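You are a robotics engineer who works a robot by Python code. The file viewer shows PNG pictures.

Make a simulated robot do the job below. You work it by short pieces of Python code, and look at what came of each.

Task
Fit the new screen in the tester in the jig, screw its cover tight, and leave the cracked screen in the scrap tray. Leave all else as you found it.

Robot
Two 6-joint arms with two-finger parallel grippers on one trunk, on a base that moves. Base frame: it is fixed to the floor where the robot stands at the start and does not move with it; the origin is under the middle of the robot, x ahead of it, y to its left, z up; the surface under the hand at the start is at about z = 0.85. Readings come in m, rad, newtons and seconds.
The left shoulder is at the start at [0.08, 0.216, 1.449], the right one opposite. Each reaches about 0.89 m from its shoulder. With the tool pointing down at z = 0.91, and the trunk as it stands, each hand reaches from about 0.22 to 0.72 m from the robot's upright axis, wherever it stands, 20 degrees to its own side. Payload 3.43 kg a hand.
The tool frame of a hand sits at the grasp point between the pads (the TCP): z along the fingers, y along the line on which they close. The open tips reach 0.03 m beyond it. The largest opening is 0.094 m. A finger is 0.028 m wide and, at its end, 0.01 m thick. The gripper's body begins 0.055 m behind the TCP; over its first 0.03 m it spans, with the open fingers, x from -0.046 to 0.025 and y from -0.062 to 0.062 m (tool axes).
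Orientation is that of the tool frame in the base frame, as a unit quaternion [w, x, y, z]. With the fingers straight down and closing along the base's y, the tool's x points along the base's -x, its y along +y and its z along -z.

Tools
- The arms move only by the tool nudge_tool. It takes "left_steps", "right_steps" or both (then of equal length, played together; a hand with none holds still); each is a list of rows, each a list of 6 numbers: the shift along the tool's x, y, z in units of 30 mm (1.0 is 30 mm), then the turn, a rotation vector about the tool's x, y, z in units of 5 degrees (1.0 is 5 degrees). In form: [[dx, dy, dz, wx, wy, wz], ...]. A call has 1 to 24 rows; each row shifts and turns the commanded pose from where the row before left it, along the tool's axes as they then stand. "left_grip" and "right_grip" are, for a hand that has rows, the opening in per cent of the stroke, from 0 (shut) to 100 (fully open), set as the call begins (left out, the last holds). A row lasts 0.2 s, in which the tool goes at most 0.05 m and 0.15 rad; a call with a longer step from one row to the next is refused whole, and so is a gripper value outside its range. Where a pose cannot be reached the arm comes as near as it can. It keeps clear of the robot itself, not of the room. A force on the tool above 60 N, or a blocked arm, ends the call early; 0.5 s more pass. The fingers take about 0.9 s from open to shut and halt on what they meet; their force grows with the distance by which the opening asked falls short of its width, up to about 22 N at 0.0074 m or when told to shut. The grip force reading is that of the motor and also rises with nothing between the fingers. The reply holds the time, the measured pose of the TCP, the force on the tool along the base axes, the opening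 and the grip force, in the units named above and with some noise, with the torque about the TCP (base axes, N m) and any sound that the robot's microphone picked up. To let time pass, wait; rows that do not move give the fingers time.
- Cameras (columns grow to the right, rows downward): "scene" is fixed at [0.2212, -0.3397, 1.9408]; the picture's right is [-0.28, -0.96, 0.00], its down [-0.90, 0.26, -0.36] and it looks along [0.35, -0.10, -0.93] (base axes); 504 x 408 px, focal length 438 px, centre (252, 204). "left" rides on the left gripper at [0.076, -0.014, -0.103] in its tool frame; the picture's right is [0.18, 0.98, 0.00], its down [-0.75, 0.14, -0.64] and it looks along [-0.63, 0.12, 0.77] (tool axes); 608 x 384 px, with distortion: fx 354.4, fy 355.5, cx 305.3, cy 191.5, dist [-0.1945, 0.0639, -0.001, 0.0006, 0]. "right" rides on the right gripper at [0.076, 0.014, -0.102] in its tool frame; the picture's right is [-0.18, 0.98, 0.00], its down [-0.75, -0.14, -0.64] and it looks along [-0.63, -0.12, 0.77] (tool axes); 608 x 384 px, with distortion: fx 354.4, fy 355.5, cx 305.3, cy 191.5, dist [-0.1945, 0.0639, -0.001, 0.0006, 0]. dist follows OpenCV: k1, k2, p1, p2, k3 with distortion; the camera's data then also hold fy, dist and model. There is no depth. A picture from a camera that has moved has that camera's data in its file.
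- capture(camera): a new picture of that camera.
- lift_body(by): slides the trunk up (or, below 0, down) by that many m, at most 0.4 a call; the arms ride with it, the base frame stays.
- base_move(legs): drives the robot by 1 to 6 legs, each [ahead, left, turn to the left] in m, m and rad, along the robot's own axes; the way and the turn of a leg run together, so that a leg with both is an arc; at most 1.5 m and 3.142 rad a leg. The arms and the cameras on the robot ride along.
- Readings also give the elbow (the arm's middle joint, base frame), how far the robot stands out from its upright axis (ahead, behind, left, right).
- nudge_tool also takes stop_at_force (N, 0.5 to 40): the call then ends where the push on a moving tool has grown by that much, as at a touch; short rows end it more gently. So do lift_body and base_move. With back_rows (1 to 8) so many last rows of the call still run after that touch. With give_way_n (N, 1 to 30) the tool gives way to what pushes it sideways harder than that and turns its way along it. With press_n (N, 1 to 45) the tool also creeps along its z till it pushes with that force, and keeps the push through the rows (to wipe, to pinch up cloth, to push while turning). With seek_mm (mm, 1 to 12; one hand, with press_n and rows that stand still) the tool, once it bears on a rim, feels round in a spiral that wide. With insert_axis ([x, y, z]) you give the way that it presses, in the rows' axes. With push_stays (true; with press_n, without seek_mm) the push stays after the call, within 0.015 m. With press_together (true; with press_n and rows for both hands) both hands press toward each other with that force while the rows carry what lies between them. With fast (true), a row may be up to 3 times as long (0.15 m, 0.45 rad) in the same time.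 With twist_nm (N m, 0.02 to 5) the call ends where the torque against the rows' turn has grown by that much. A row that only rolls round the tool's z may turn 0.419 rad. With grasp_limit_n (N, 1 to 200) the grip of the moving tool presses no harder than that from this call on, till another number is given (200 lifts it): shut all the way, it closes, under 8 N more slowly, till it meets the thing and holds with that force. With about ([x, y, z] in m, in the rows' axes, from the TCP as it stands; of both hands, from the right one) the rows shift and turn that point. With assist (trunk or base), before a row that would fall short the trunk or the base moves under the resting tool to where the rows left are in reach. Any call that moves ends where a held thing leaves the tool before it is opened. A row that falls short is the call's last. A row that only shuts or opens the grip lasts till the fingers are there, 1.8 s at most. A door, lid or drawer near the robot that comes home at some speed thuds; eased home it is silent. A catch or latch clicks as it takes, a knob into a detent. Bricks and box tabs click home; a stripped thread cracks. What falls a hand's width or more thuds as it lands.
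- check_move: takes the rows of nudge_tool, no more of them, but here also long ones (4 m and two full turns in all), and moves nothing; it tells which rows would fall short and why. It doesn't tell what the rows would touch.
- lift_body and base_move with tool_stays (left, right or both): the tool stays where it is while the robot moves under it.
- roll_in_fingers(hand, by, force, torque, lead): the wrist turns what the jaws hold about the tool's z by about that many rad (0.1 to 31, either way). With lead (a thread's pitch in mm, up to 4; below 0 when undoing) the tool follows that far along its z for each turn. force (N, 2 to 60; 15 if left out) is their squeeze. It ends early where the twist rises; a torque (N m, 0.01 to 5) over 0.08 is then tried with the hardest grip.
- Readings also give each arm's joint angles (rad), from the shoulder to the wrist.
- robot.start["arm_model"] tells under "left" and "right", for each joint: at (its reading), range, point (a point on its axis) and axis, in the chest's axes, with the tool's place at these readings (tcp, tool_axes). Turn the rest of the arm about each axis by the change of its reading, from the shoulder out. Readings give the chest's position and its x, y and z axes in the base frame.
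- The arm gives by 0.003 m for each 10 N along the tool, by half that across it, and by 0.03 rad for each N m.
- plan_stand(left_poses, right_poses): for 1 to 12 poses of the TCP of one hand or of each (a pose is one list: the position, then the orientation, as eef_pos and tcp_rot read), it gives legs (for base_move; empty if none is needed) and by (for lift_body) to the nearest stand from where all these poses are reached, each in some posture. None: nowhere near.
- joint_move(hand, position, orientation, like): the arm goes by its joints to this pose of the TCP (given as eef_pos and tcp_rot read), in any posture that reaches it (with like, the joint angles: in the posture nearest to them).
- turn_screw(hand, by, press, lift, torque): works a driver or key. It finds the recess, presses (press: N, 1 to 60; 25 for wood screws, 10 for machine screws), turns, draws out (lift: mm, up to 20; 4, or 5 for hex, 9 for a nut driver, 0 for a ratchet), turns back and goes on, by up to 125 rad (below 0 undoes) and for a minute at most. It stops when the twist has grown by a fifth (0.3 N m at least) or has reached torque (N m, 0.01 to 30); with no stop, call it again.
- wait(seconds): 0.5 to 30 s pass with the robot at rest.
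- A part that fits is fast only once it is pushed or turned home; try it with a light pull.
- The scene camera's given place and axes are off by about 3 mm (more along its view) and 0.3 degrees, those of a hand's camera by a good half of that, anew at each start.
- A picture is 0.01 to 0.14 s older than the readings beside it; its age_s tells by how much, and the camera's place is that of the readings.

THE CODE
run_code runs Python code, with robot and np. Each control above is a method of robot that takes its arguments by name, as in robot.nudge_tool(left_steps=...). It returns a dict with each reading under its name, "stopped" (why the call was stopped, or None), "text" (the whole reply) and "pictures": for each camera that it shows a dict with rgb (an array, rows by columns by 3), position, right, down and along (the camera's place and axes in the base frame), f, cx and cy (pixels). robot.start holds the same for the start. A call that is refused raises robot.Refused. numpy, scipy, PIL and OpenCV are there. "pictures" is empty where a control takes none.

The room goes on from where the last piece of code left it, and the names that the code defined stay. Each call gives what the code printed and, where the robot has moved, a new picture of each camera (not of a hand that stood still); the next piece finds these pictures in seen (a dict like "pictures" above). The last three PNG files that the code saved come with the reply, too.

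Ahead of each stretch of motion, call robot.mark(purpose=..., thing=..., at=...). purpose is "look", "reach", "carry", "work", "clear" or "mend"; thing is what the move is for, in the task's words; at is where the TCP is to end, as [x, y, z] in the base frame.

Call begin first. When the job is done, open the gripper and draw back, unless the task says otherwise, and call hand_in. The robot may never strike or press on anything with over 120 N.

Request:
begin()

```text
The code runs in /workdir/runs/start0.
time_s: 0.0
left_eef_pos: [0.5696, 0.0764, 1.0439]
left_tcp_rot: [0.002, 0.0, 1.0, 0.0]
left_force: [0.5, 0.1, 0.3]
left_wrist_torque: [-0.02, 0.04, -0.02]
left_gripper_width: 0.0939
left_finger_force: 0.2
left_joint angles: [-0.276, 0.496, 0.0, 1.515, 0.0, -2.011, 0.276]
left_elbow: [0.2754, 0.1599, 1.1493]
right_eef_pos: [0.4772, -0.4221, 1.0055]
right_tcp_rot: [0.0, 0.0, 1.0, 0.0]
right_force: [-0.2, -0.3, 0.2]
right_wrist_torque: [-0.01, 0.02, 0.04]
right_gripper_width: 0.094
right_finger_force: 0.0
right_joint angles: [0.482, 0.304, 0.0, 1.691, 0.0, -1.995, -0.482]
right_elbow: [0.2071, -0.2829, 1.1128]
trunk travel left (down, up): [-0.78, 0.06]
robot x, y, heading: [-0.0011, -0.0002, -0.001]
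stands out: [0.618, 0.332, 0.304, 0.485]
chest position: [0.0003, -0.0004, 1.4479]
chest axes: [[1.0, 0.0, -0.0003], [0.0, 1.0, 0.0001], [0.0003, -0.0001, 1.0]]
at 0 s; pictures: scene, right, left
```

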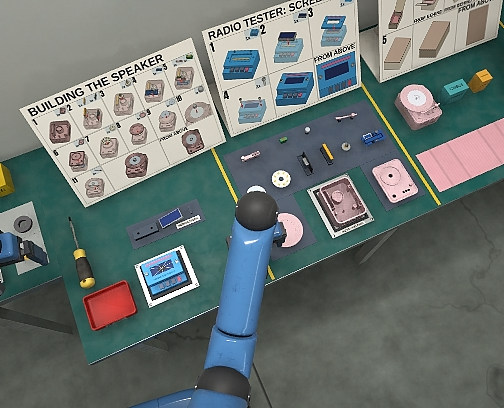

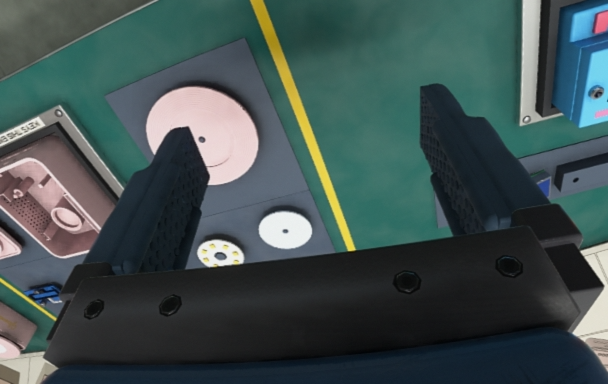

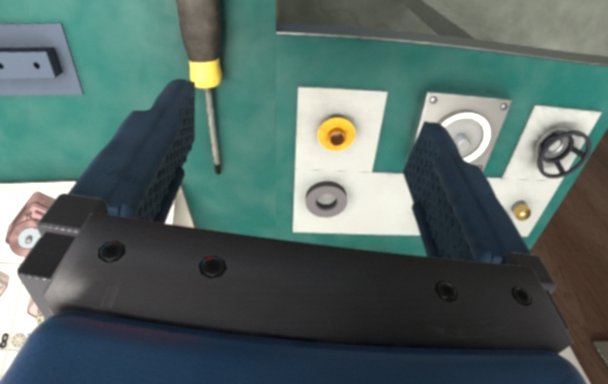

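```python
from PIL import Image
import cv2
print(robot.start.keys())
for k,v in robot.start['pictures'].items():
    print(k,{a:b for a,b in v.items() if a!='rgb'})
print(robot.start['arm_model'])
def crop(rgb,x0,y0,x1,y1,s,name):
    im=Image.fromarray(rgb[y0:y1,x0:x1]).resize(((x1-x0)*s,(y1-y0)*s),Image.BICUBIC); im.save(name)
def avg(cam,n=8):
    ims=[]
    for i in range(n):
        r=robot.capture(camera=cam); p=r['pictures'][cam]; ims.append(p['rgb'].astype(float))
    p=dict(p); p['rgb']=np.clip(np.mean(ims,0),0,255).astype(np.uint8)
    return p
S=avg('scene')
crop(S['rgb'],190,0,390,140,6,'a.png')
crop(S['rgb'],50,180,230,350,6,'b.png')
crop(S['rgb'],0,0,504,408,3,'c.png')
```

```text
dict_keys(['stopped', 'text', 'time_s', 'left_eef_pos', 'left_tcp_rot', 'left_force', 'left_wrist_torque', 'left_gripper_width', 'left_finger_force', 'left_joint angles', 'left_elbow', 'right_eef_pos', 'right_tcp_rot', 'right_force', 'right_wrist_torque', 'right_gripper_width', 'right_finger_force', 'right_joint angles', 'right_elbow', 'trunk travel left (down, up)', 'robot x, y, heading', 'stands out', 'chest position', 'chest axes', 'pictures', 'arm_model'])
scene {'position': array([ 0.2212, -0.3397,  1.9408]), 'right': array([-0.2766, -0.961 ,  0.    ]), 'down': array([-0.8962,  0.258 , -0.361 ]), 'along': array([ 0.3469, -0.0999, -0.9326]), 'f': 437.6, 'cx': 252.0, 'cy': 204.0, 'age_s': 0.049}
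right {'position': array([ 0.4023, -0.4088,  1.1094]), 'right': array([ 1.848e-01,  9.828e-01, -9.000e-04]), 'down': array([ 0.7547, -0.1413,  0.6407]), 'along': array([ 0.6295, -0.119 , -0.7678]), 'f': 354.4, 'cx': 305.3, 'cy': 191.5, 'fy': 355.5, 'dist': array([-0.1945,  0.0639, -0.001 ,  0.0006,  0.    ]), 'model': 'radial', 'age_s': 0.049}
left {'position': array([0.4926, 0.0621, 1.1465]), 'right': array([-1.844e-01,  9.829e-01, -9.000e-04]), 'down': array([0.7533, 0.1418, 0.6422]), 'along': array([ 0.6313,  0.1177, -0.7666]), 'f': 354.4, 'cx': 305.3, 'cy': 191.5, 'fy': 355.5, 'dist': array([-0.1945,  0.0639, -0.001 ,  0.0006,  0.    ]), 'model': 'radial', 'age_s': 0.039}
{'left': {'at': [-0.27629, 0.49637, 0.0, 1.51529, 0.0, -2.0101, 0.27611], 'range': [[-1.8675, 1.8675], [-1.15192, 2.16421], [0.0, 0.0], [0.03491, 2.56563], [-2.86234, 2.86234], [-2.00713, 2.00713], [-3.00197, 3.00197]], 'point': [[0.0796, 0.2157, 0.1021], [0.0796, 0.2157, 0.0002], [0.1295, 0.2016, -0.0954], [0.2771, 0.1598, -0.3008], [0.3807, 0.1304, -0.2909], [0.5686, 0.0772, -0.1987], [0.5687, 0.0771, -0.2687]], 'axis': [[-0.0003, 0.0001, 1.0], [-0.2727, -0.9621, 0.0], [0.0, 0.0, 0.0], [-0.2727, -0.9621, 0.0], [-0.87, 0.2466, -0.427], [-0.2727, -0.9621, 0.0], [-0.0019, 0.0005, 1.0]], 'slides': [False, False, False, False, False, False, False], 'tcp': [0.5689, 0.0771, -0.4037], 'tool_axes': [[-1.0, 0.0, -0.0019], [0.0, 1.0, -0.0005], [0.0019, -0.0005, -1.0]]}, 'right': {'at': [0.48119, 0.30334, 0.0, 1.69087, -0.00017, -1.99421, -0.48136], 'range': [[-1.8675, 1.8675], [-1.15192, 2.16421], [0.0, 0.0], [0.03491, 2.56563], [-2.86234, 2.86234], [-2.00713, 2.00713], [-3.00197, 3.00197]], 'point': [[0.0796, -0.2155, 0.1021], [0.0796, -0.2155, 0.0002], [0.1084, -0.2306, -0.1035], [0.207, -0.282, -0.3346],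 [0.3026, -0.3319, -0.3265], [0.4771, -0.423, -0.2377], [0.4771, -0.4231, -0.3077]], 'axis': [[0.0003, -0.0001, -1.0], [-0.4629, -0.8864, 0.0], [0.0, 0.0, 0.0], [-0.4629, -0.8864, 0.0], [0.808, -0.422, 0.4111], [-0.4629, -0.8864, 0.0], [0.0002, -0.0002, -1.0]], 'slides': [False, False, False, False, False, False, False], 'tcp': [0.4771, -0.4231, -0.4427], 'tool_axes': [[-1.0, 0.0, -0.0002], [0.0, 1.0, -0.0002], [0.0002, -0.0002, -1.0]]}}
at 0 s; pictures: a.png, b.png, c.png
```

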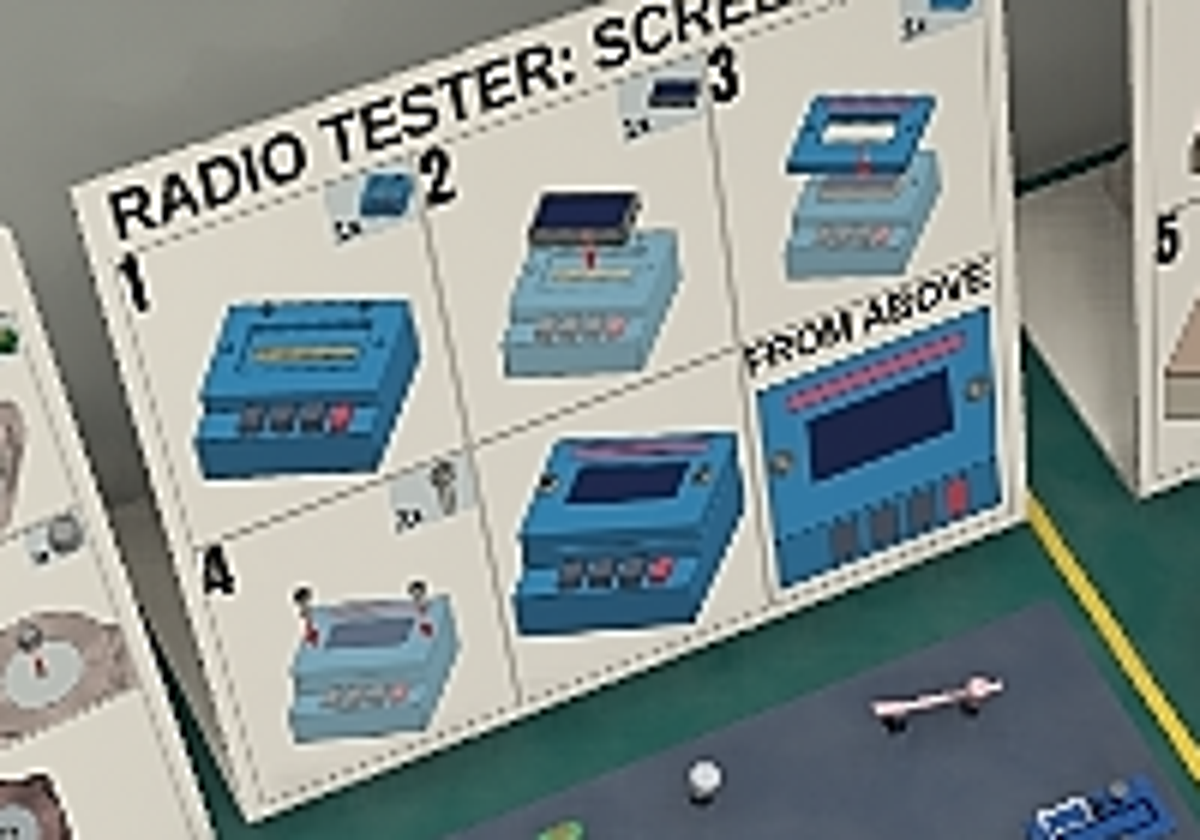

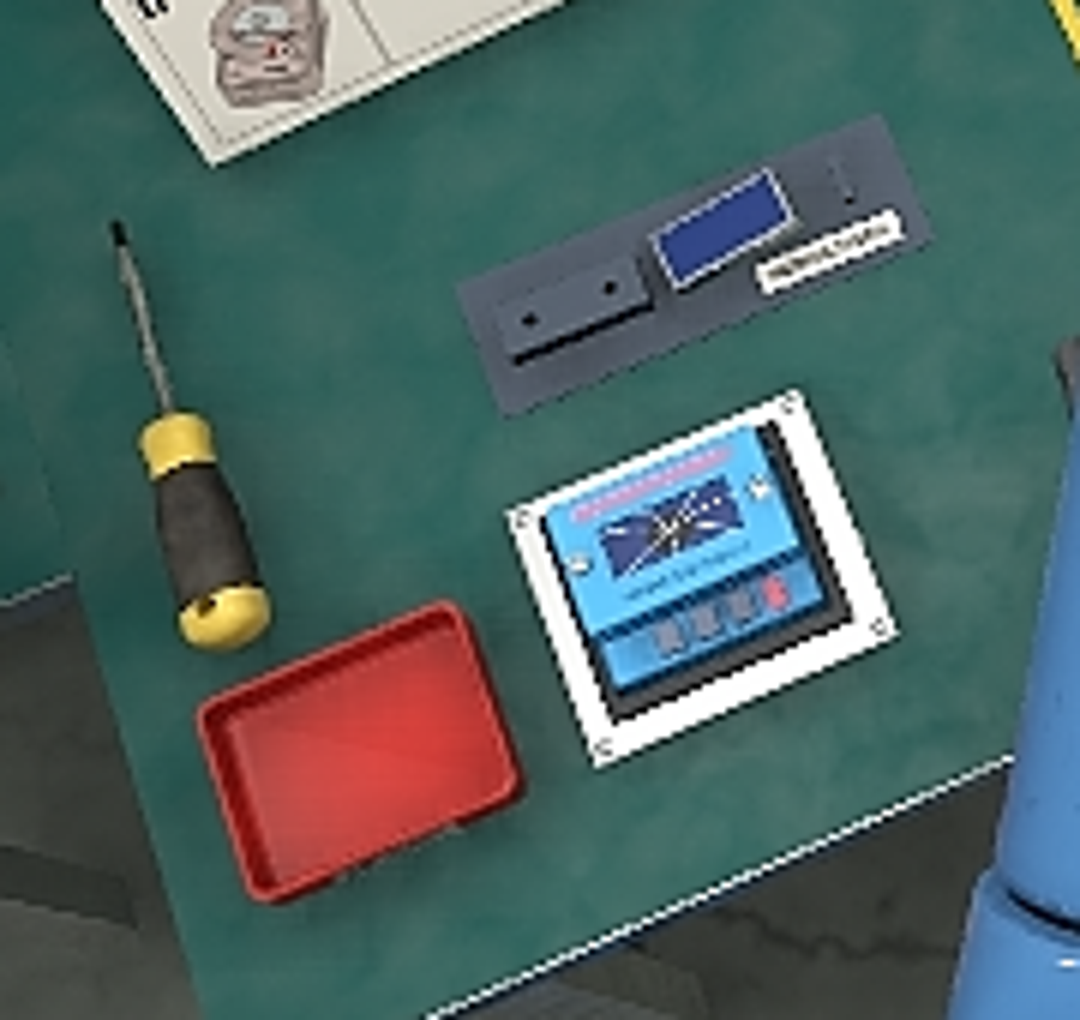

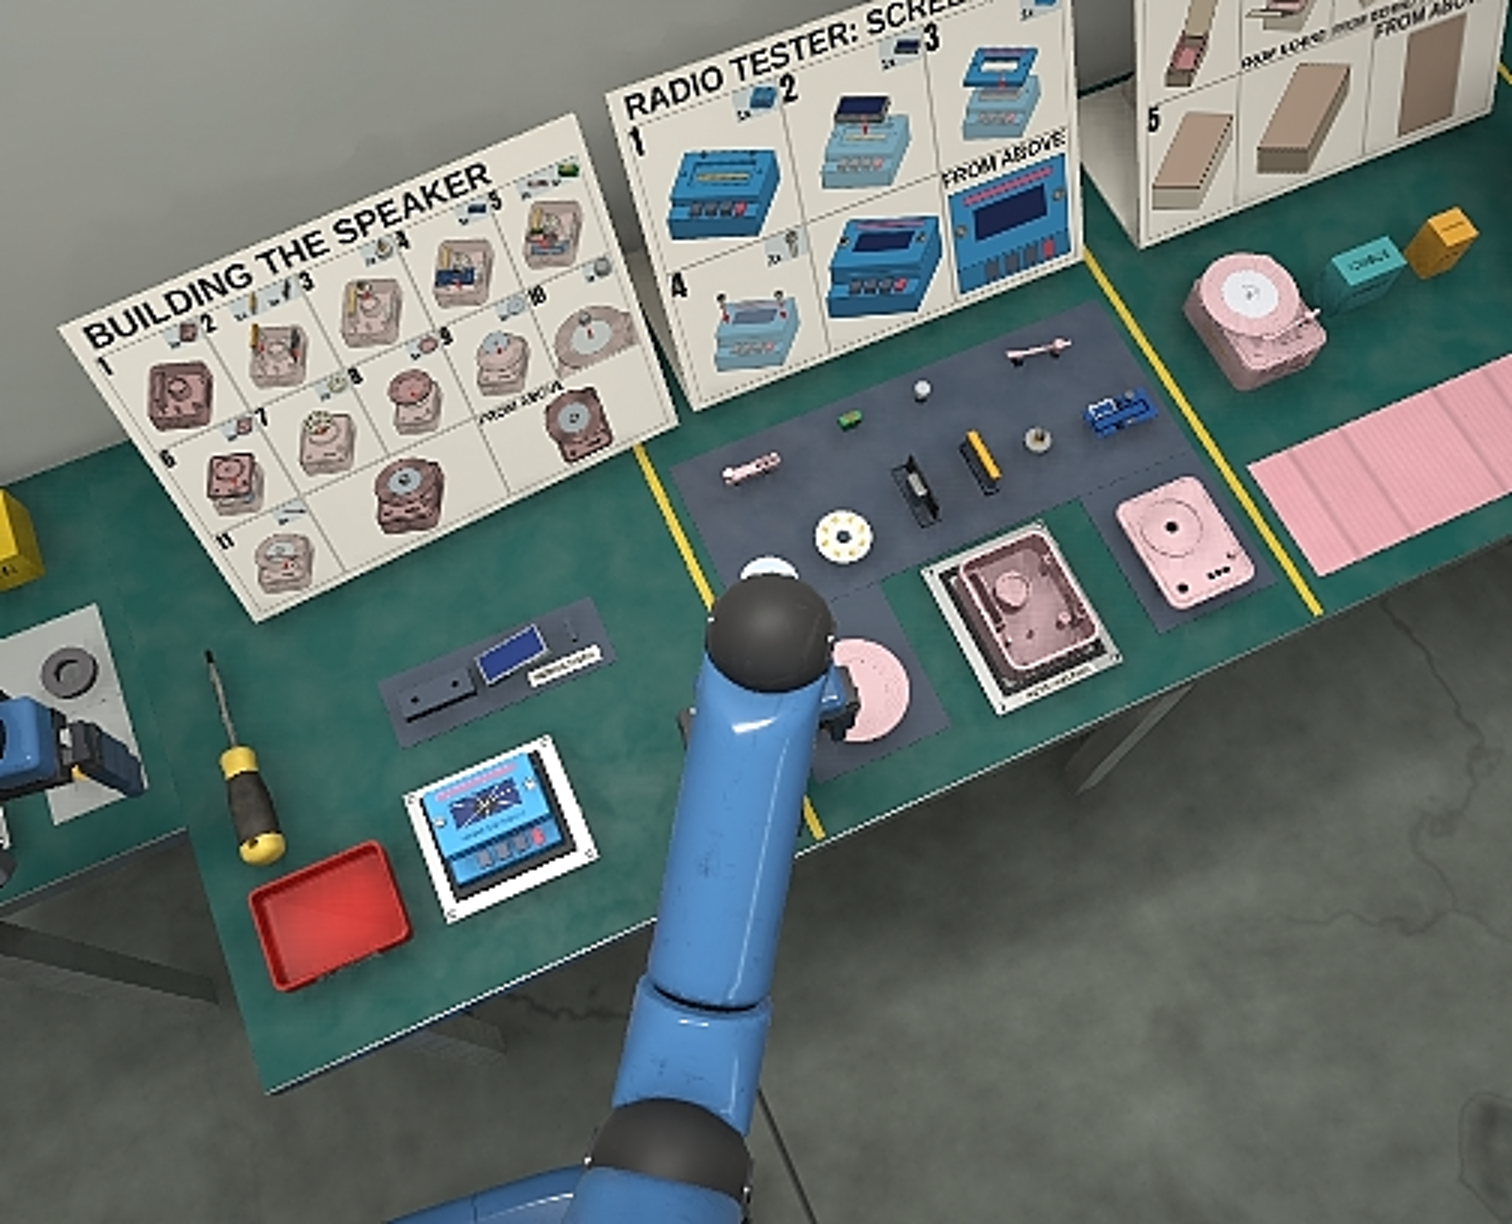

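```python
from scipy.spatial.transform import Rotation as Rot
def Kd(p):
    K=np.array([[p['f'],0,p['cx']],[0,p.get('fy',p['f']),p['cy']],[0,0,1.]])
    d=np.array(p.get('dist',np.zeros(5)),float)
    return K,d
def Rc(p): return np.array([p['right'],p['down'],p['along']],float)
def ray(p,u,v):
    K,d=Kd(p)
    xy=cv2.undistortPointsIter(np.array([[[u,v]]],float),K,d,None,None,(cv2.TERM_CRITERIA_COUNT|cv2.TERM_CRITERIA_EPS,100,1e-9))[0,0]
    r=Rc(p).T@np.array([xy[0],xy[1],1.]); return r/np.linalg.norm(r)
def onz(p,u,v,z):
    r=ray(p,u,v); o=np.array(p['position']); return o+r*(z-o[2])/r[2]
def proj(p,P):
    P=np.atleast_2d(np.array(P,float)); c=(P-np.array(p['position']))@Rc(p).T
    K,d=Kd(p); x=c[:,0]/c[:,2]; y=c[:,1]/c[:,2]; r2=x*x+y*y
    k=1+d[0]*r2+d[1]*r2*r2+d[4]*r2**3
    xd=x*k+2*d[2]*x*y+d[3]*(r2+2*x*x); yd=y*k+d[2]*(r2+2*y*y)+2*d[3]*x*y
    return np.stack([K[0,0]*xd+K[0,2],K[1,1]*yd+K[1,2]],1)
def tri(obs):
    A=np.zeros((3,3));b=np.zeros(3)
    for p,u,v in obs:
        r=ray(p,u,v);M=np.eye(3)-np.outer(r,r);A+=M;b+=M@np.array(p['position'])
    X=np.linalg.solve(A,b)
    return X,[np.round(proj(p,X)[0]-[u,v],1) for p,u,v in obs]
def ortho(p,x0,x1,y0,y1,z,res,name=None,grid=0.01):
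    # picture: up = +x, left = +y
    H=int(round((x1-x0)/res));W=int(round((y1-y0)/res))
    xs=x1-(np.arange(H))*res; ys=y1-(np.arange(W))*res
    X,Y=np.meshgrid(xs,ys,indexing='ij')
    uv=proj(p,np.stack([X.ravel(),Y.ravel(),np.full(X.size,z)],1)).reshape(H,W,2).astype(np.float32)
    im=cv2.remap(p['rgb'],uv[...,0],uv[...,1],cv2.INTER_CUBIC)
    if name:
        o=im.copy()
        if grid:
            for x in np.arange(np.ceil(x0/grid),x1/grid)*grid:
                r=int(round((x1-x)/res)); cv2.line(o,(0,r),(14,r),(255,255,0),1); cv2.putText(o,'%.3f'%x,(16,r+4),0,0.4,(255,255,0),1)
                for y in np.arange(np.ceil(y0/grid),y1/grid)*grid:
                    c=int(round((y1-y)/res)); cv2.circle(o,(c,r),1,(255,255,0),-1)
            for y in np.arange(np.ceil(y0/grid),y1/grid)*grid:
                c=int(round((y1-y)/res)); cv2.line(o,(c,0),(c,12),(255,255,0),1); cv2.putText(o,'%.3f'%y,(c-22,24),0,0.38,(255,255,0),1)
        Image.fromarray(o).save(name)
    return im
S=avg('scene',16);L0=avg('left');R0=avg('right')
ortho(S,0.28,0.72,-0.36,0.12,0.85,0.0004,'a.png',0.04)
crop(L0['rgb'],0,0,304,192,4,'b.png')
crop(R0['rgb'],408,0,608,230,5,'c.png')
```

```text
at 0 s; pictures: a.png, b.png, c.png
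```

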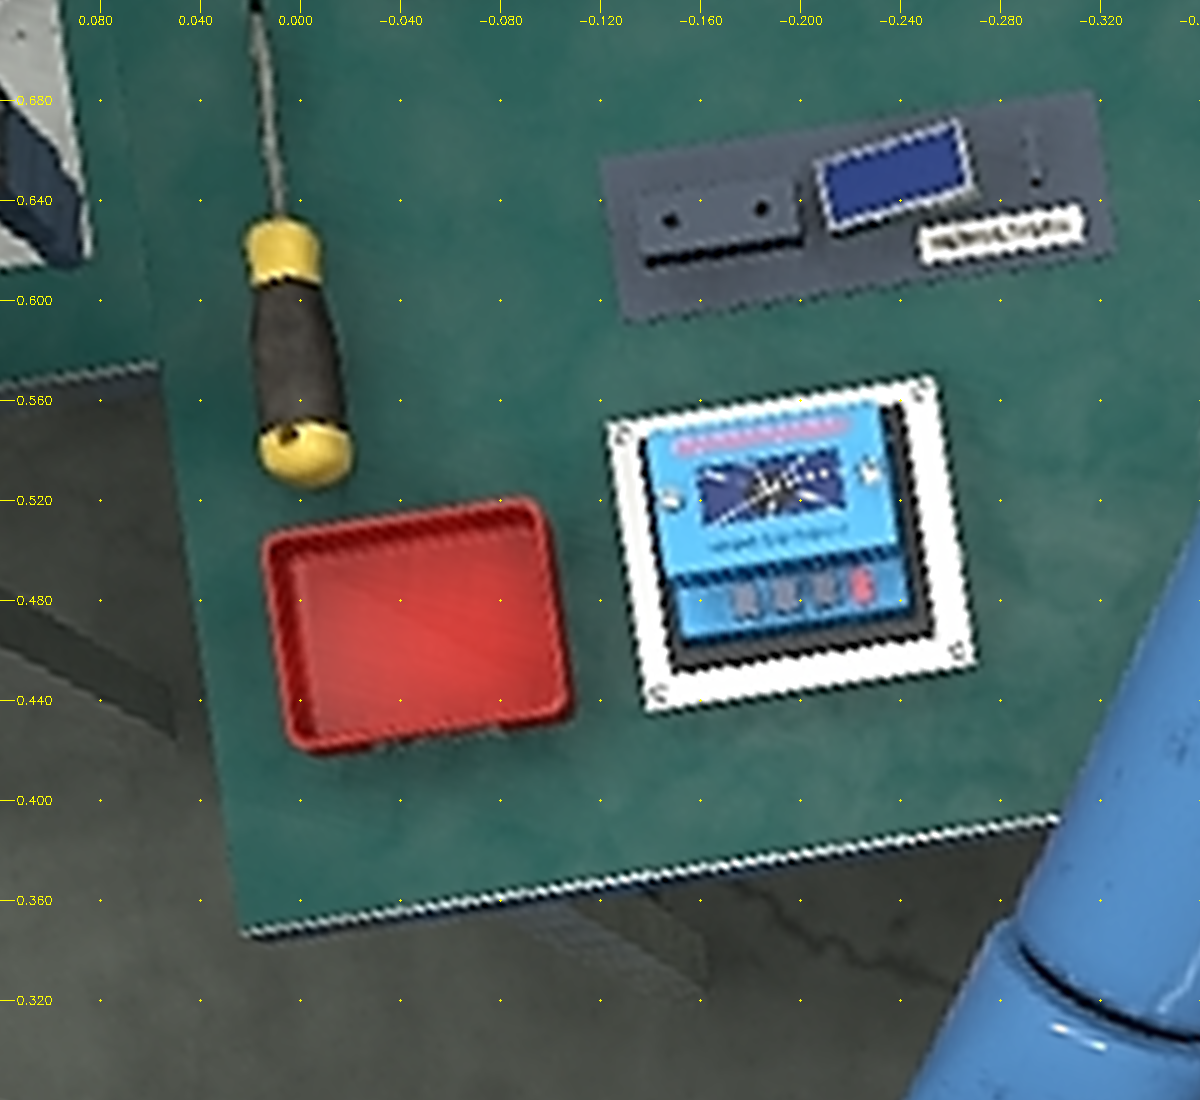

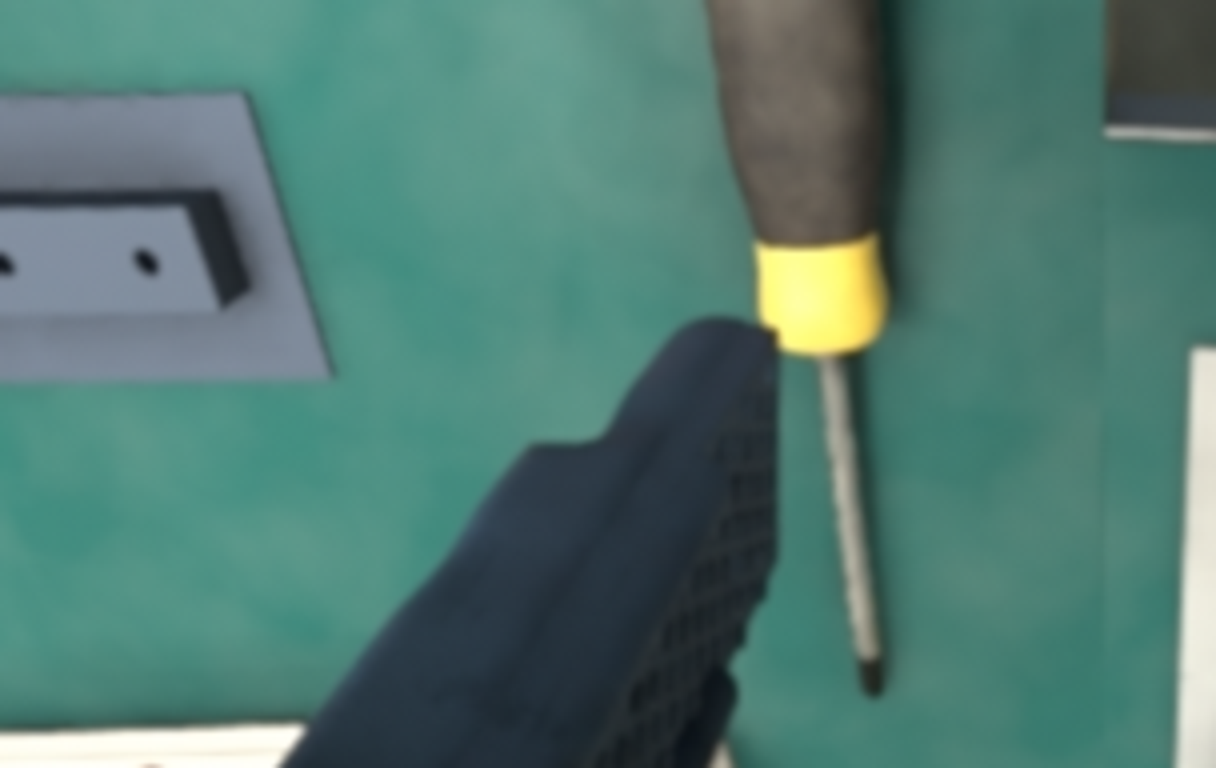

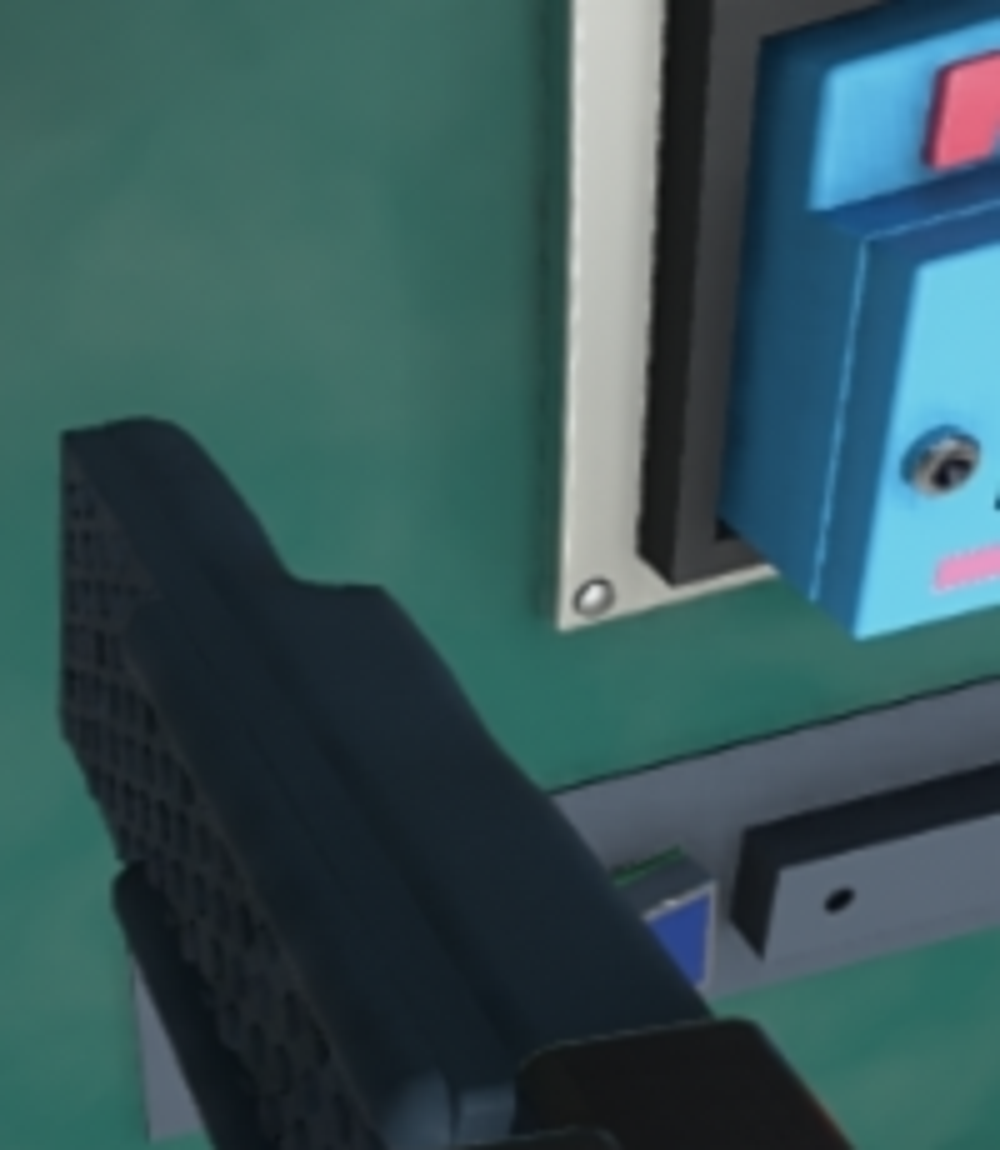

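```python
r=robot.capture(camera='right'); print(r.keys()); print(r['text'])
ps=np.array([robot.capture(camera='right')['pictures']['right']['position'] for i in range(6)]);print(ps)
# driver triangulation
crop(S['rgb'],55,205,110,295,12,'a.png')
crop(L0['rgb'],160,0,260,190,6,'b.png')
import inspect
print([m for m in dir(robot) if not m.startswith('_')])
```

```text
dict_keys(['stopped', 'text', 'taken', 'pictures'])
taken
[[ 0.4023 -0.4088  1.1094]
 [ 0.4023 -0.4088  1.1094]
 [ 0.4023 -0.4088  1.1094]
 [ 0.4023 -0.4088  1.1094]
 [ 0.4023 -0.4088  1.1094]
 [ 0.4023 -0.4088  1.1094]]
['Refused', 'start']
at 0 s; pictures: a.png, b.png
```

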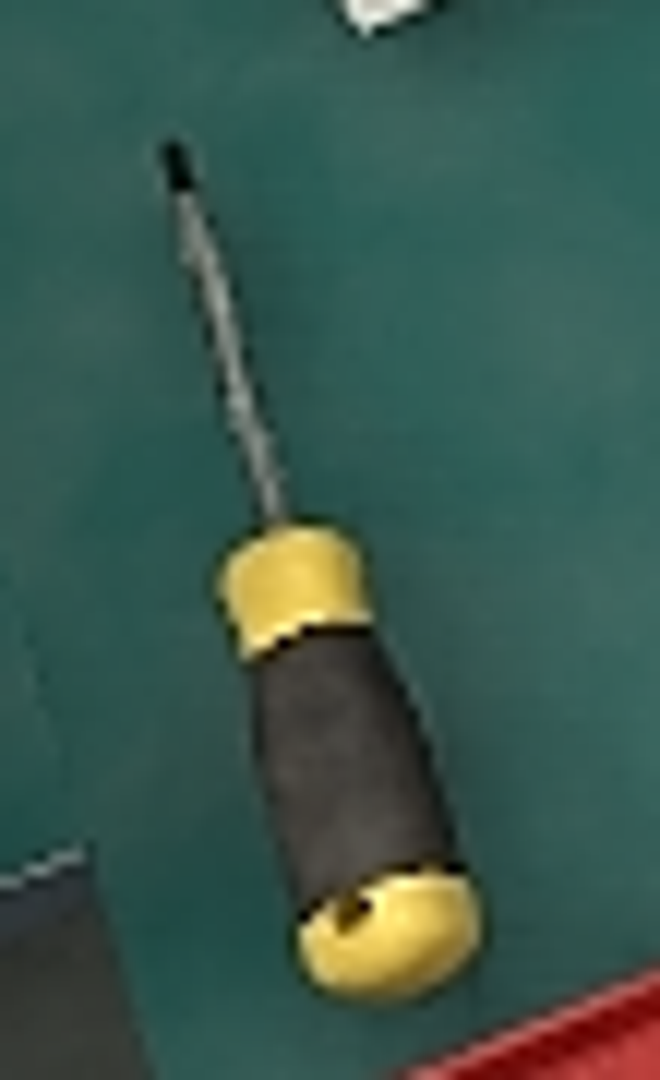

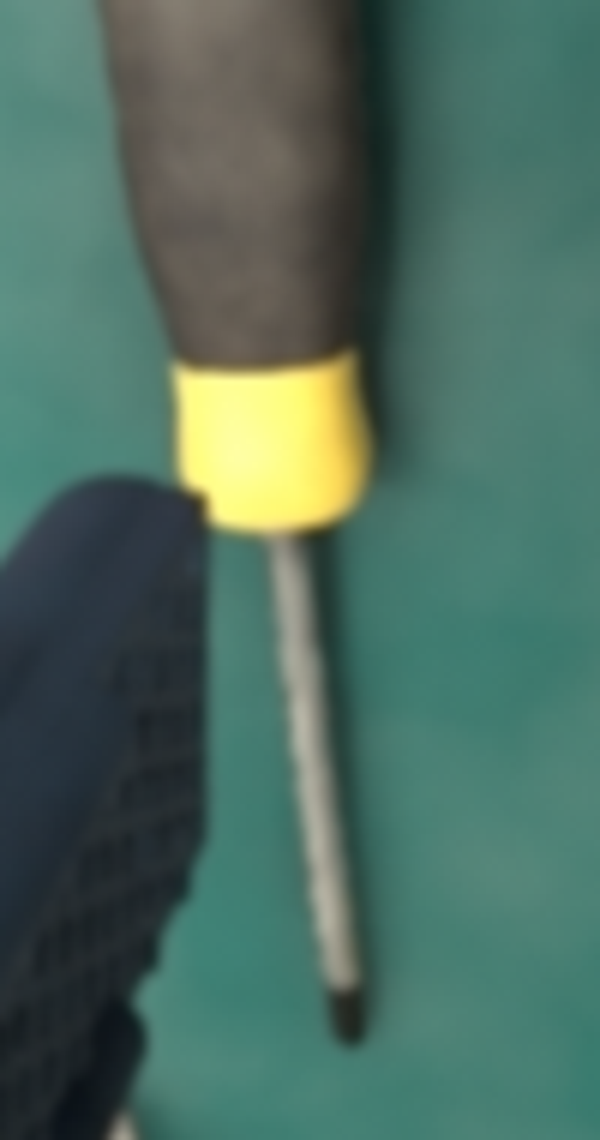

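```python
print('tip',tri([(S,68.7,216.2),(L0,218.0,174.2)]))
print('tipblack',tri([(S,55+181/12-.5,205+192/12-.5),(L0,160+345/6-.5,991/6-.5)]))
print('mat corner',tri([(S,50+456/6-.5,180+286/6-.5),(L0,333/4-.5,378/4-.5)]), tri([(S,50+505/6-.5,180+418/6-.5),(L0,246/4-.5,93/4-.5)]))
print('hole',tri([(S,50+609/6-.5,180+288/6-.5),(L0,2/4-.5,263/4-.5),(R0,408+839/5-.5,899/5-.5)]))
print('screwR',tri([(S,50+760/6-.5,180+487/6-.5),(R0,408+948/5-.5,463/5-.5)]))
print('butt',onz(S,55+408/12-.5,205+998/12-.5,0.867),'collar',onz(S,55+280/12-.5,205+535/12-.5,0.867), onz(L0,160+287/6-.5,535/6-.5,0.867))
AM=robot.start['arm_model']
def fk(h,q,chest=np.array([0,0,1.448]),all=False):
    m=AM[h];R=np.eye(3);t=np.zeros(3);pts=[]
    for i in range(7):
        a=np.array(m['axis'][i]);p=np.array(m['point'][i]);pts.append(R@p+t+chest)
        if np.linalg.norm(a)<.5: continue
        Ri=Rot.from_rotvec(a/np.linalg.norm(a)*(q[i]-m['at'][i])).as_matrix()
        t=t+R@(p-Ri@p);R=R@Ri
    out=(R@np.array(m['tcp'])+t+chest,R@np.array(m['tool_axes']).T)
    return out+(pts,) if all else out
from scipy.optimize import least_squares
def ik(h,p,R,q0,chest=np.array([0,0,1.448])):
    idx=[0,1,3,4,5,6];rg=np.array(AM[h]['range'])[idx]
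    def f(x):
        q=np.zeros(7);q[idx]=x;pp,RR=fk(h,q,chest)
        return np.r_[pp-p,0.2*Rot.from_matrix(RR@R.T).as_rotvec()]
    s=least_squares(f,np.clip(np.array(q0)[idx],rg[:,0]+1e-3,rg[:,1]-1e-3),bounds=(rg[:,0],rg[:,1]))
    q=np.zeros(7);q[idx]=s.x;return q,np.linalg.norm(s.fun)
D0=np.diag([-1.,1,-1])
def rz(d): return Rot.from_euler('z',d,degrees=True).as_matrix()
def rx(d): return Rot.from_euler('x',d,degrees=True).as_matrix()
def ry(d): return Rot.from_euler('y',d,degrees=True).as_matrix()
def down(yaw): return rz(yaw)@D0
np.set_printoptions(precision=4,suppress=True,linewidth=150)
qR=robot.start['right_joint angles'];qL=robot.start['left_joint angles']
for n,p,y in [('driver',[.592,.005,.883],6),('new',[.64,-.237,.885],15),('block',[.628,-.148,.895],8),('tray',[.465,-.047,.89],8),('tester',[.51,-.19,.92],8),('testerhi',[.51,-.19,1.0],8)]:
    print(n,*ik('right',np.array(p),down(y),qR))
for n,p,y in [('sL',[.51,-.155,1.07],0),('sR',[.52,-.232,1.07],0),('sL',[.51,-.155,1.10],0)]:
    print(n,*ik('left',np.array(p),down(y),qL))
```

```text
tip (array([0.72153932, 0.0144248 , 0.86206913]), [array([0.2, 0.2]), array([0.2, 0.6])])
tipblack (array([0.70828601, 0.01329064, 0.86378553]), [array([0.2, 0.2]), array([0.2, 0.5])])
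mat corner (array([ 0.65406616, -0.12117663,  0.85524711]), [array([ 0., -0.]), array([-0. , -0.1])]) (array([ 0.5898315 , -0.13061353,  0.85398301]), [array([0. , 0.1]), array([0. , 0.3])])
hole (array([ 0.63033047, -0.1881761 ,  0.86871058]), [array([ 0.5, -0.4]), array([0.2, 1.4]), array([ 1.5, -2. ])])
screwR (array([ 0.51544497, -0.23494638,  0.91141207]), [array([ 0.1, -0.5]), array([ 0.9, -1.9])])
butt [ 0.52019523 -0.00898441  0.867     ] collar [0.62496666 0.00261938 0.867     ] [0.62657333 0.00225267 0.867     ]
driver [-0.4066  0.6683  0.      0.7041  0.0002 -1.3726  0.3017] 1.7094523370861646e-12
new [ 0.0382  0.6815  0.      0.6863  0.0001 -1.3681 -0.3002] 3.989345428661347e-11
block [-0.1227  0.6241  0.      0.823   0.0001 -1.4473 -0.0172] 1.732053136190897e-11
tray [-0.4125  0.1786  0.      1.498   0.0002 -1.6768  0.2727] 6.493590712474551e-12
tester [-0.0594  0.2112  0.      1.5484  0.0001 -1.7598 -0.0804] 1.3629493178323285e-10
testerhi [-0.0594  0.2537  0.      1.7452  0.0001 -1.9991 -0.0803] 2.7628867363693997e-08
sL [-0.7112  0.6899  0.      1.2585  0.0002 -1.9487  0.7111] 1.1330267161833965e-09
sR [-0.7938  0.9104  0.      0.8382  0.0002 -1.749   0.7937] 6.988769826815224e-09
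sL [-0.7112  0.7158  0.      1.3014  0.0002 -2.0071  0.7111] 0.003746149099177231
at 0 s; pictures: none, as the robot has not moved
```

```python
def margin(h,q):
    rg=np.array(AM[h]['range']);idx=[0,1,3,4,5,6]
    return np.minimum(q-rg[:,0],rg[:,1]-q)[idx].min()
def handover(H,psi,th):
    RA=rz(psi)@ry(th)@D0
    d=-RA[:,0]
    c=np.array(H)+RA[:,2]*0.015
    yB=RA[:,2]; RB=np.stack([np.cross(yB,d),yB,d],1)
    return RA,c-d*0.05,RB
for H in [[.5,-.05,1.05],[.54,-.04,1.05],[.48,-.08,1.05]]:
  for psi in [-60,-75,-90,-105]:
    for th in [30,45,60]:
        RA,pB,RB=handover(H,psi,th)
        qa,ea=ik('right',np.array(H),RA,[0,0.4,0,1.4,0,-1.6,1.5]);qb,eb=ik('left',pB,RB,qL)
        print(H,psi,th,np.round(qa,2),round(ea,3),round(margin('right',qa),2),np.round(qb,2),round(eb,3),round(margin('left',qb),2))
```

```text
[0.5, -0.05, 1.05] -60 30 [-0.16  0.35  0.    1.63  0.59 -2.01  1.48] 0.025 0.0 [-0.22 -0.09  0.    2.03  0.76 -1.2   0.74] 0.0 0.53
[0.5, -0.05, 1.05] -60 45 [-0.08  0.38  0.    1.49  0.85 -2.01  1.48] 0.022 0.0 [-0.3   0.03  0.    2.08  0.5  -1.49  0.95] 0.0 0.48
[0.5, -0.05, 1.05] -60 60 [-0.02  0.41  0.    1.32  1.07 -2.01  1.46] 0.018 0.0 [-0.39  0.19  0.    2.04  0.32 -1.79  1.05] 0.0 0.22
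[0.5, -0.05, 1.05] -75 30 [-0.15  0.32  0.    1.72  0.59 -2.01  1.72] 0.004 0.0 [-0.12  0.05  0.    1.88  0.94 -1.44  0.51] 0.0 0.57
[0.5, -0.05, 1.05] -75 45 [-0.06  0.32  0.    1.62  0.85 -1.97  1.7 ] 0.0 0.04 [-0.22  0.14  0.    1.95  0.68 -1.64  0.69] 0.0 0.37
[0.5, -0.05, 1.05] -75 60 [ 0.01  0.32  0.    1.48  1.09 -1.92  1.64] 0.0 0.09 [-0.33  0.25  0.    1.95  0.45 -1.86  0.79] 0.0 0.15
[0.5, -0.05, 1.05] -90 30 [-0.15  0.26  0.    1.81  0.56 -1.93  1.96] 0.0 0.08 [-0.09  0.2   0.    1.69  1.05 -1.65  0.32] 0.0 0.35
[0.5, -0.05, 1.05] -90 45 [-0.05  0.22  0.    1.76  0.82 -1.82  1.9 ] 0.0 0.18 [-0.18  0.26  0.    1.79  0.79 -1.79  0.46] 0.0 0.22
[0.5, -0.05, 1.05] -90 60 [ 0.03  0.19  0.    1.66  1.07 -1.73  1.8 ] 0.0 0.27 [-0.29  0.33  0.    1.82  0.54 -1.94  0.54] 0.0 0.07
[0.5, -0.05, 1.05] -105 30 [-0.17  0.19  0.    1.9   0.49 -1.83  2.19] 0.0 0.18 [-0.09  0.37  0.    1.45  1.09 -1.84  0.13] 0.0 0.17
[0.5, -0.05, 1.05] -105 45 [-0.07  0.12  0.    1.89  0.74 -1.67  2.11] 0.0 0.34 [-0.17  0.39  0.    1.6   0.85 -1.92  0.24] 0.0 0.09
[0.5, -0.05, 1.05] -105 60 [ 0.02  0.07  0.    1.82  1.   -1.53  1.97] 0.0 0.48 [-0.28  0.42  0.    1.68  0.59 -2.01  0.3 ] 0.003 0.0
[0.54, -0.04, 1.05] -60 30 [-0.17  0.49  0.    1.43  0.57 -2.01  1.45] 0.012 0.0 [-0.17  0.01  0.    1.92  0.79 -1.23  0.7 ] 0.0 0.64
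[0.54, -0.04, 1.05] -60 45 [-0.09  0.53  0.    1.27  0.81 -2.01  1.43] 0.008 0.0 [-0.24  0.13  0.    1.97  0.54 -1.5   0.89] 0.0 0.51
[0.54, -0.04, 1.05] -60 60 [-0.04  0.58  0.    1.07  1.03 -2.01  1.38] 0.005 0.0 [-0.33  0.27  0.    1.92  0.34 -1.77  0.99] 0.0 0.24
[0.54, -0.04, 1.05] -75 30 [-0.16  0.44  0.    1.54  0.57 -1.97  1.7 ] 0.0 0.03 [-0.09  0.15  0.    1.76  0.96 -1.45  0.47] 0.0 0.55
[0.54, -0.04, 1.05] -75 45 [-0.07  0.43  0.    1.45  0.83 -1.92  1.66] 0.0 0.09 [-0.17  0.23  0.    1.83  0.7  -1.64  0.64] 0.0 0.37
[0.54, -0.04, 1.05] -75 60 [-0.01  0.44  0.    1.3   1.07 -1.87  1.59] 0.0 0.13 [-0.28  0.34  0.    1.82  0.46 -1.84  0.73] 0.0 0.17
[0.54, -0.04, 1.05] -90 30 [-0.16  0.36  0.    1.66  0.55 -1.88  1.94] 0.0 0.13 [-0.06  0.31  0.    1.54  1.05 -1.66  0.27] 0.0 0.35
[0.54, -0.04, 1.05] -90 45 [-0.07  0.33  0.    1.61  0.81 -1.78  1.88] 0.0 0.23 [-0.14  0.36  0.    1.64  0.8  -1.78  0.4 ] 0.0 0.23
[0.54, -0.04, 1.05] -90 60 [ 0.    0.3   0.    1.51  1.06 -1.69  1.78] 0.0 0.31 [-0.25  0.42  0.    1.68  0.54 -1.92  0.48] 0.0 0.09
[0.54, -0.04, 1.05] -105 30 [-0.17  0.3   0.    1.76  0.48 -1.79  2.18] 0.0 0.22 [-0.07  0.48  0.    1.26  1.07 -1.83  0.06] 0.0 0.18
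[0.54, -0.04, 1.05] -105 45 [-0.08  0.23  0.    1.75  0.73 -1.63  2.09] 0.0 0.38 [-0.14  0.49  0.    1.43  0.84 -1.9   0.17] 0.0 0.11
[0.54, -0.04, 1.05] -105 60 [-0.01  0.17  0.    1.68  0.99 -1.49  1.96] 0.0 0.52 [-0.24  0.52  0.    1.53  0.58 -1.99  0.23] 0.0 0.02
[0.48, -0.08, 1.05] -60 30 [-0.1   0.26  0.    1.75  0.6  -2.01  1.44] 0.037 0.0 [-0.33 -0.12  0.    2.06  0.68 -1.13  0.83] 0.0 0.5
[0.48, -0.08, 1.05] -60 45 [-0.02  0.29  0.    1.6   0.86 -2.01  1.46] 0.036 0.0 [-0.4   0.01  0.    2.11  0.44 -1.46  1.03] 0.0 0.46
[0.48, -0.08, 1.05] -60 60 [ 0.04  0.32  0.    1.44  1.09 -2.01  1.47] 0.034 0.0 [-0.49  0.18  0.    2.06  0.28 -1.77  1.13] 0.0 0.24
[0.48, -0.08, 1.05] -75 30 [-0.08  0.23  0.    1.82  0.6  -2.01  1.68] 0.015 0.0 [-0.22  0.01  0.    1.93  0.9  -1.38  0.56] 0.0 0.63
[0.48, -0.08, 1.05] -75 45 [ 0.01  0.25  0.    1.7   0.87 -2.01  1.67] 0.005 0.0 [-0.31  0.11  0.    1.99  0.64 -1.6   0.76] 0.0 0.41
[0.48, -0.08, 1.05] -75 60 [ 0.08  0.27  0.    1.56  1.1  -1.99  1.63] 0.0 0.02 [-0.41  0.23  0.    1.97  0.42 -1.84  0.86] 0.0 0.17
[0.48, -0.08, 1.05] -90 30 [-0.08  0.2   0.    1.9   0.57 -1.98  1.92] 0.0 0.03 [-0.17  0.16  0.    1.74  1.02 -1.6   0.37] 0.0 0.41
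[0.48, -0.08, 1.05] -90 45 [ 0.02  0.17  0.    1.83  0.84 -1.88  1.87] 0.0 0.12 [-0.26  0.22  0.    1.84  0.77 -1.75  0.52] 0.0 0.26
[0.48, -0.08, 1.05] -90 60 [ 0.1   0.14  0.    1.73  1.09 -1.81  1.78] 0.0 0.2 [-0.37  0.31  0.    1.86  0.52 -1.92  0.61] 0.0 0.09
[0.48, -0.08, 1.05] -105 30 [-0.1   0.13  0.    1.98  0.51 -1.88  2.15] 0.0 0.13 [-0.16  0.32  0.    1.52  1.08 -1.79  0.19] 0.0 0.22
[0.48, -0.08, 1.05] -105 45 [ 0.01  0.07  0.    1.96  0.77 -1.72  2.06] 0.0 0.28 [-0.24  0.35  0.    1.65  0.84 -1.88  0.3 ] 0.0 0.12
[0.48, -0.08, 1.05] -105 60 [ 0.1   0.02  0.    1.88  1.03 -1.6   1.93] 0.0 0.41 [-0.35  0.4   0.    1.72  0.58 -2.    0.37] 0.0 0.01
at 0 s; pictures: none, as the robot has not moved
```

```python
from scipy.spatial.transform import Slerp
def q2R(q): return Rot.from_quat([q[1],q[2],q[3],q[0]]).as_matrix()
def R2q(R): q=Rot.from_matrix(R).as_quat(); return [q[3],q[0],q[1],q[2]]
last=robot.start
def meas(h): return np.array(last[h+'_eef_pos'],float),q2R(last[h+'_tcp_rot'])
cmd={h:meas(h) for h in('left','right')}
def sync(h): cmd[h]=meas(h)
def pathlen(h,wps,v,w):
    P=[cmd[h]]+[(np.array(p,float),R) for p,R in wps]
    c=[max(np.linalg.norm(b[0]-a[0])/v,Rot.from_matrix(a[1].T@b[1]).magnitude()/w,1e-6) for a,b in zip(P,P[1:])]
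    return P,np.r_[0,np.cumsum(c)]
def mkrows(h,wps,n,v,w):
    P,s=pathlen(h,wps,v,w)
    wt=np.ones(n)
    if n>=4: wt[0]=wt[-1]=0.55
    t=np.minimum(np.cumsum(wt)/wt.sum()*s[-1],s[-1])
    sl=Slerp(s,Rot.from_matrix(np.array([a[1] for a in P])))
    pp=np.stack([np.interp(t,s,[a[0][k] for a in P]) for k in range(3)],1);RR=sl(t).as_matrix()
    p,R=P[0];rows=[]
    for a,B in zip(pp,RR):
        rows.append([float(x) for x in np.r_[R.T@(a-p)/0.03,np.degrees(Rot.from_matrix(R.T@B).as_rotvec())/5]]);p,R=a,B
    return rows,P[-1]
def show(h):
    p,R=meas(h)
    print(h,'p',p,'err mm',np.round((p-cmd[h][0])*1e3,1),'rot err deg',np.round(np.degrees(Rot.from_matrix(R@cmd[h][1].T).as_rotvec()),2),'F',last[h+'_force'],'T',last[h+'_wrist_torque'],'w',last[h+'_gripper_width'],'gf',last[h+'_finger_force'])
def extra(r):
    ks=('time_s','left_','right_','trunk travel','robot x','stands out','chest axes')
    print(' | '.join(l for l in r['text'].split('\n') if not l.startswith(ks)))
def go(left=None,right=None,v=0.035,w=0.11,hold=0,check=False,**kw):
    global last
    W={h:x for h,x in(('left',left),('right',right)) if x is not None}
    L=max(pathlen(h,x,v,w)[1][-1] for h,x in W.items())
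    n=max(1,int(np.ceil(L-1e-6)));n=n+1 if n>=3 else n;n=min(n,24-hold)
    a={};end={}
    for h,x in W.items():
        rows,end[h]=mkrows(h,x,n,v,w);a[h+'_steps']=rows+[[0.]*6]*hold
    if check: print(robot.check_move(**a)['text']);return
    last=robot.nudge_tool(**a,**kw)
    for h in W: cmd[h]=end[h];show(h)
    extra(last)
    if last['stopped']:
        print('STOPPED',last['stopped'])
        for h in W: sync(h)
    return last
H=np.array([.54,-.06,1.05]);RA,pB,RB=handover(H,-90,40)
robot.mark(purpose='reach',thing='screwdriver',at=[0.596,0.0,0.885])
go(left=[([.54,.18,1.13],RB)],right=[([.50,-.27,1.0],down(3))],left_grip=70)
R1=avg('right');crop(R1['rgb'],0,0,608,300,2,'a.png');crop(R1['rgb'],280,0,560,200,5,'b.png')
```

```text
left p [0.57   0.0788 1.0458] err mm [  30.  -101.2  -84.2] rot err deg [48.4  -0.11  0.05] F [-0.9, -0.7, 0.4] T [-0.02, 0.0, 0.0] w 0.0659 gf 0.1
right p [ 0.4784 -0.4135  1.005 ] err mm [ -21.6 -143.5    5. ] rot err deg [ 0.  0. -3.] F [-0.9, -0.1, 0.2] T [0.0, 0.01, 0.05] w 0.094 gf 0.0
left hand out of reach, approached as far as the arm can: row 1 (row 1: joint 5 at its end (1 is at the shoulder); short by 0.006 m and 0.035 rad) | left joints allow a turn about the tool's z of: [3.142, -2.618] | right joints allow a turn about the tool's z of: [3.316, -2.443] | chest position: [0.0004, -0.0009, 1.4479]
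at 1 s; pictures: scene, right, left, a.png, b.png
```

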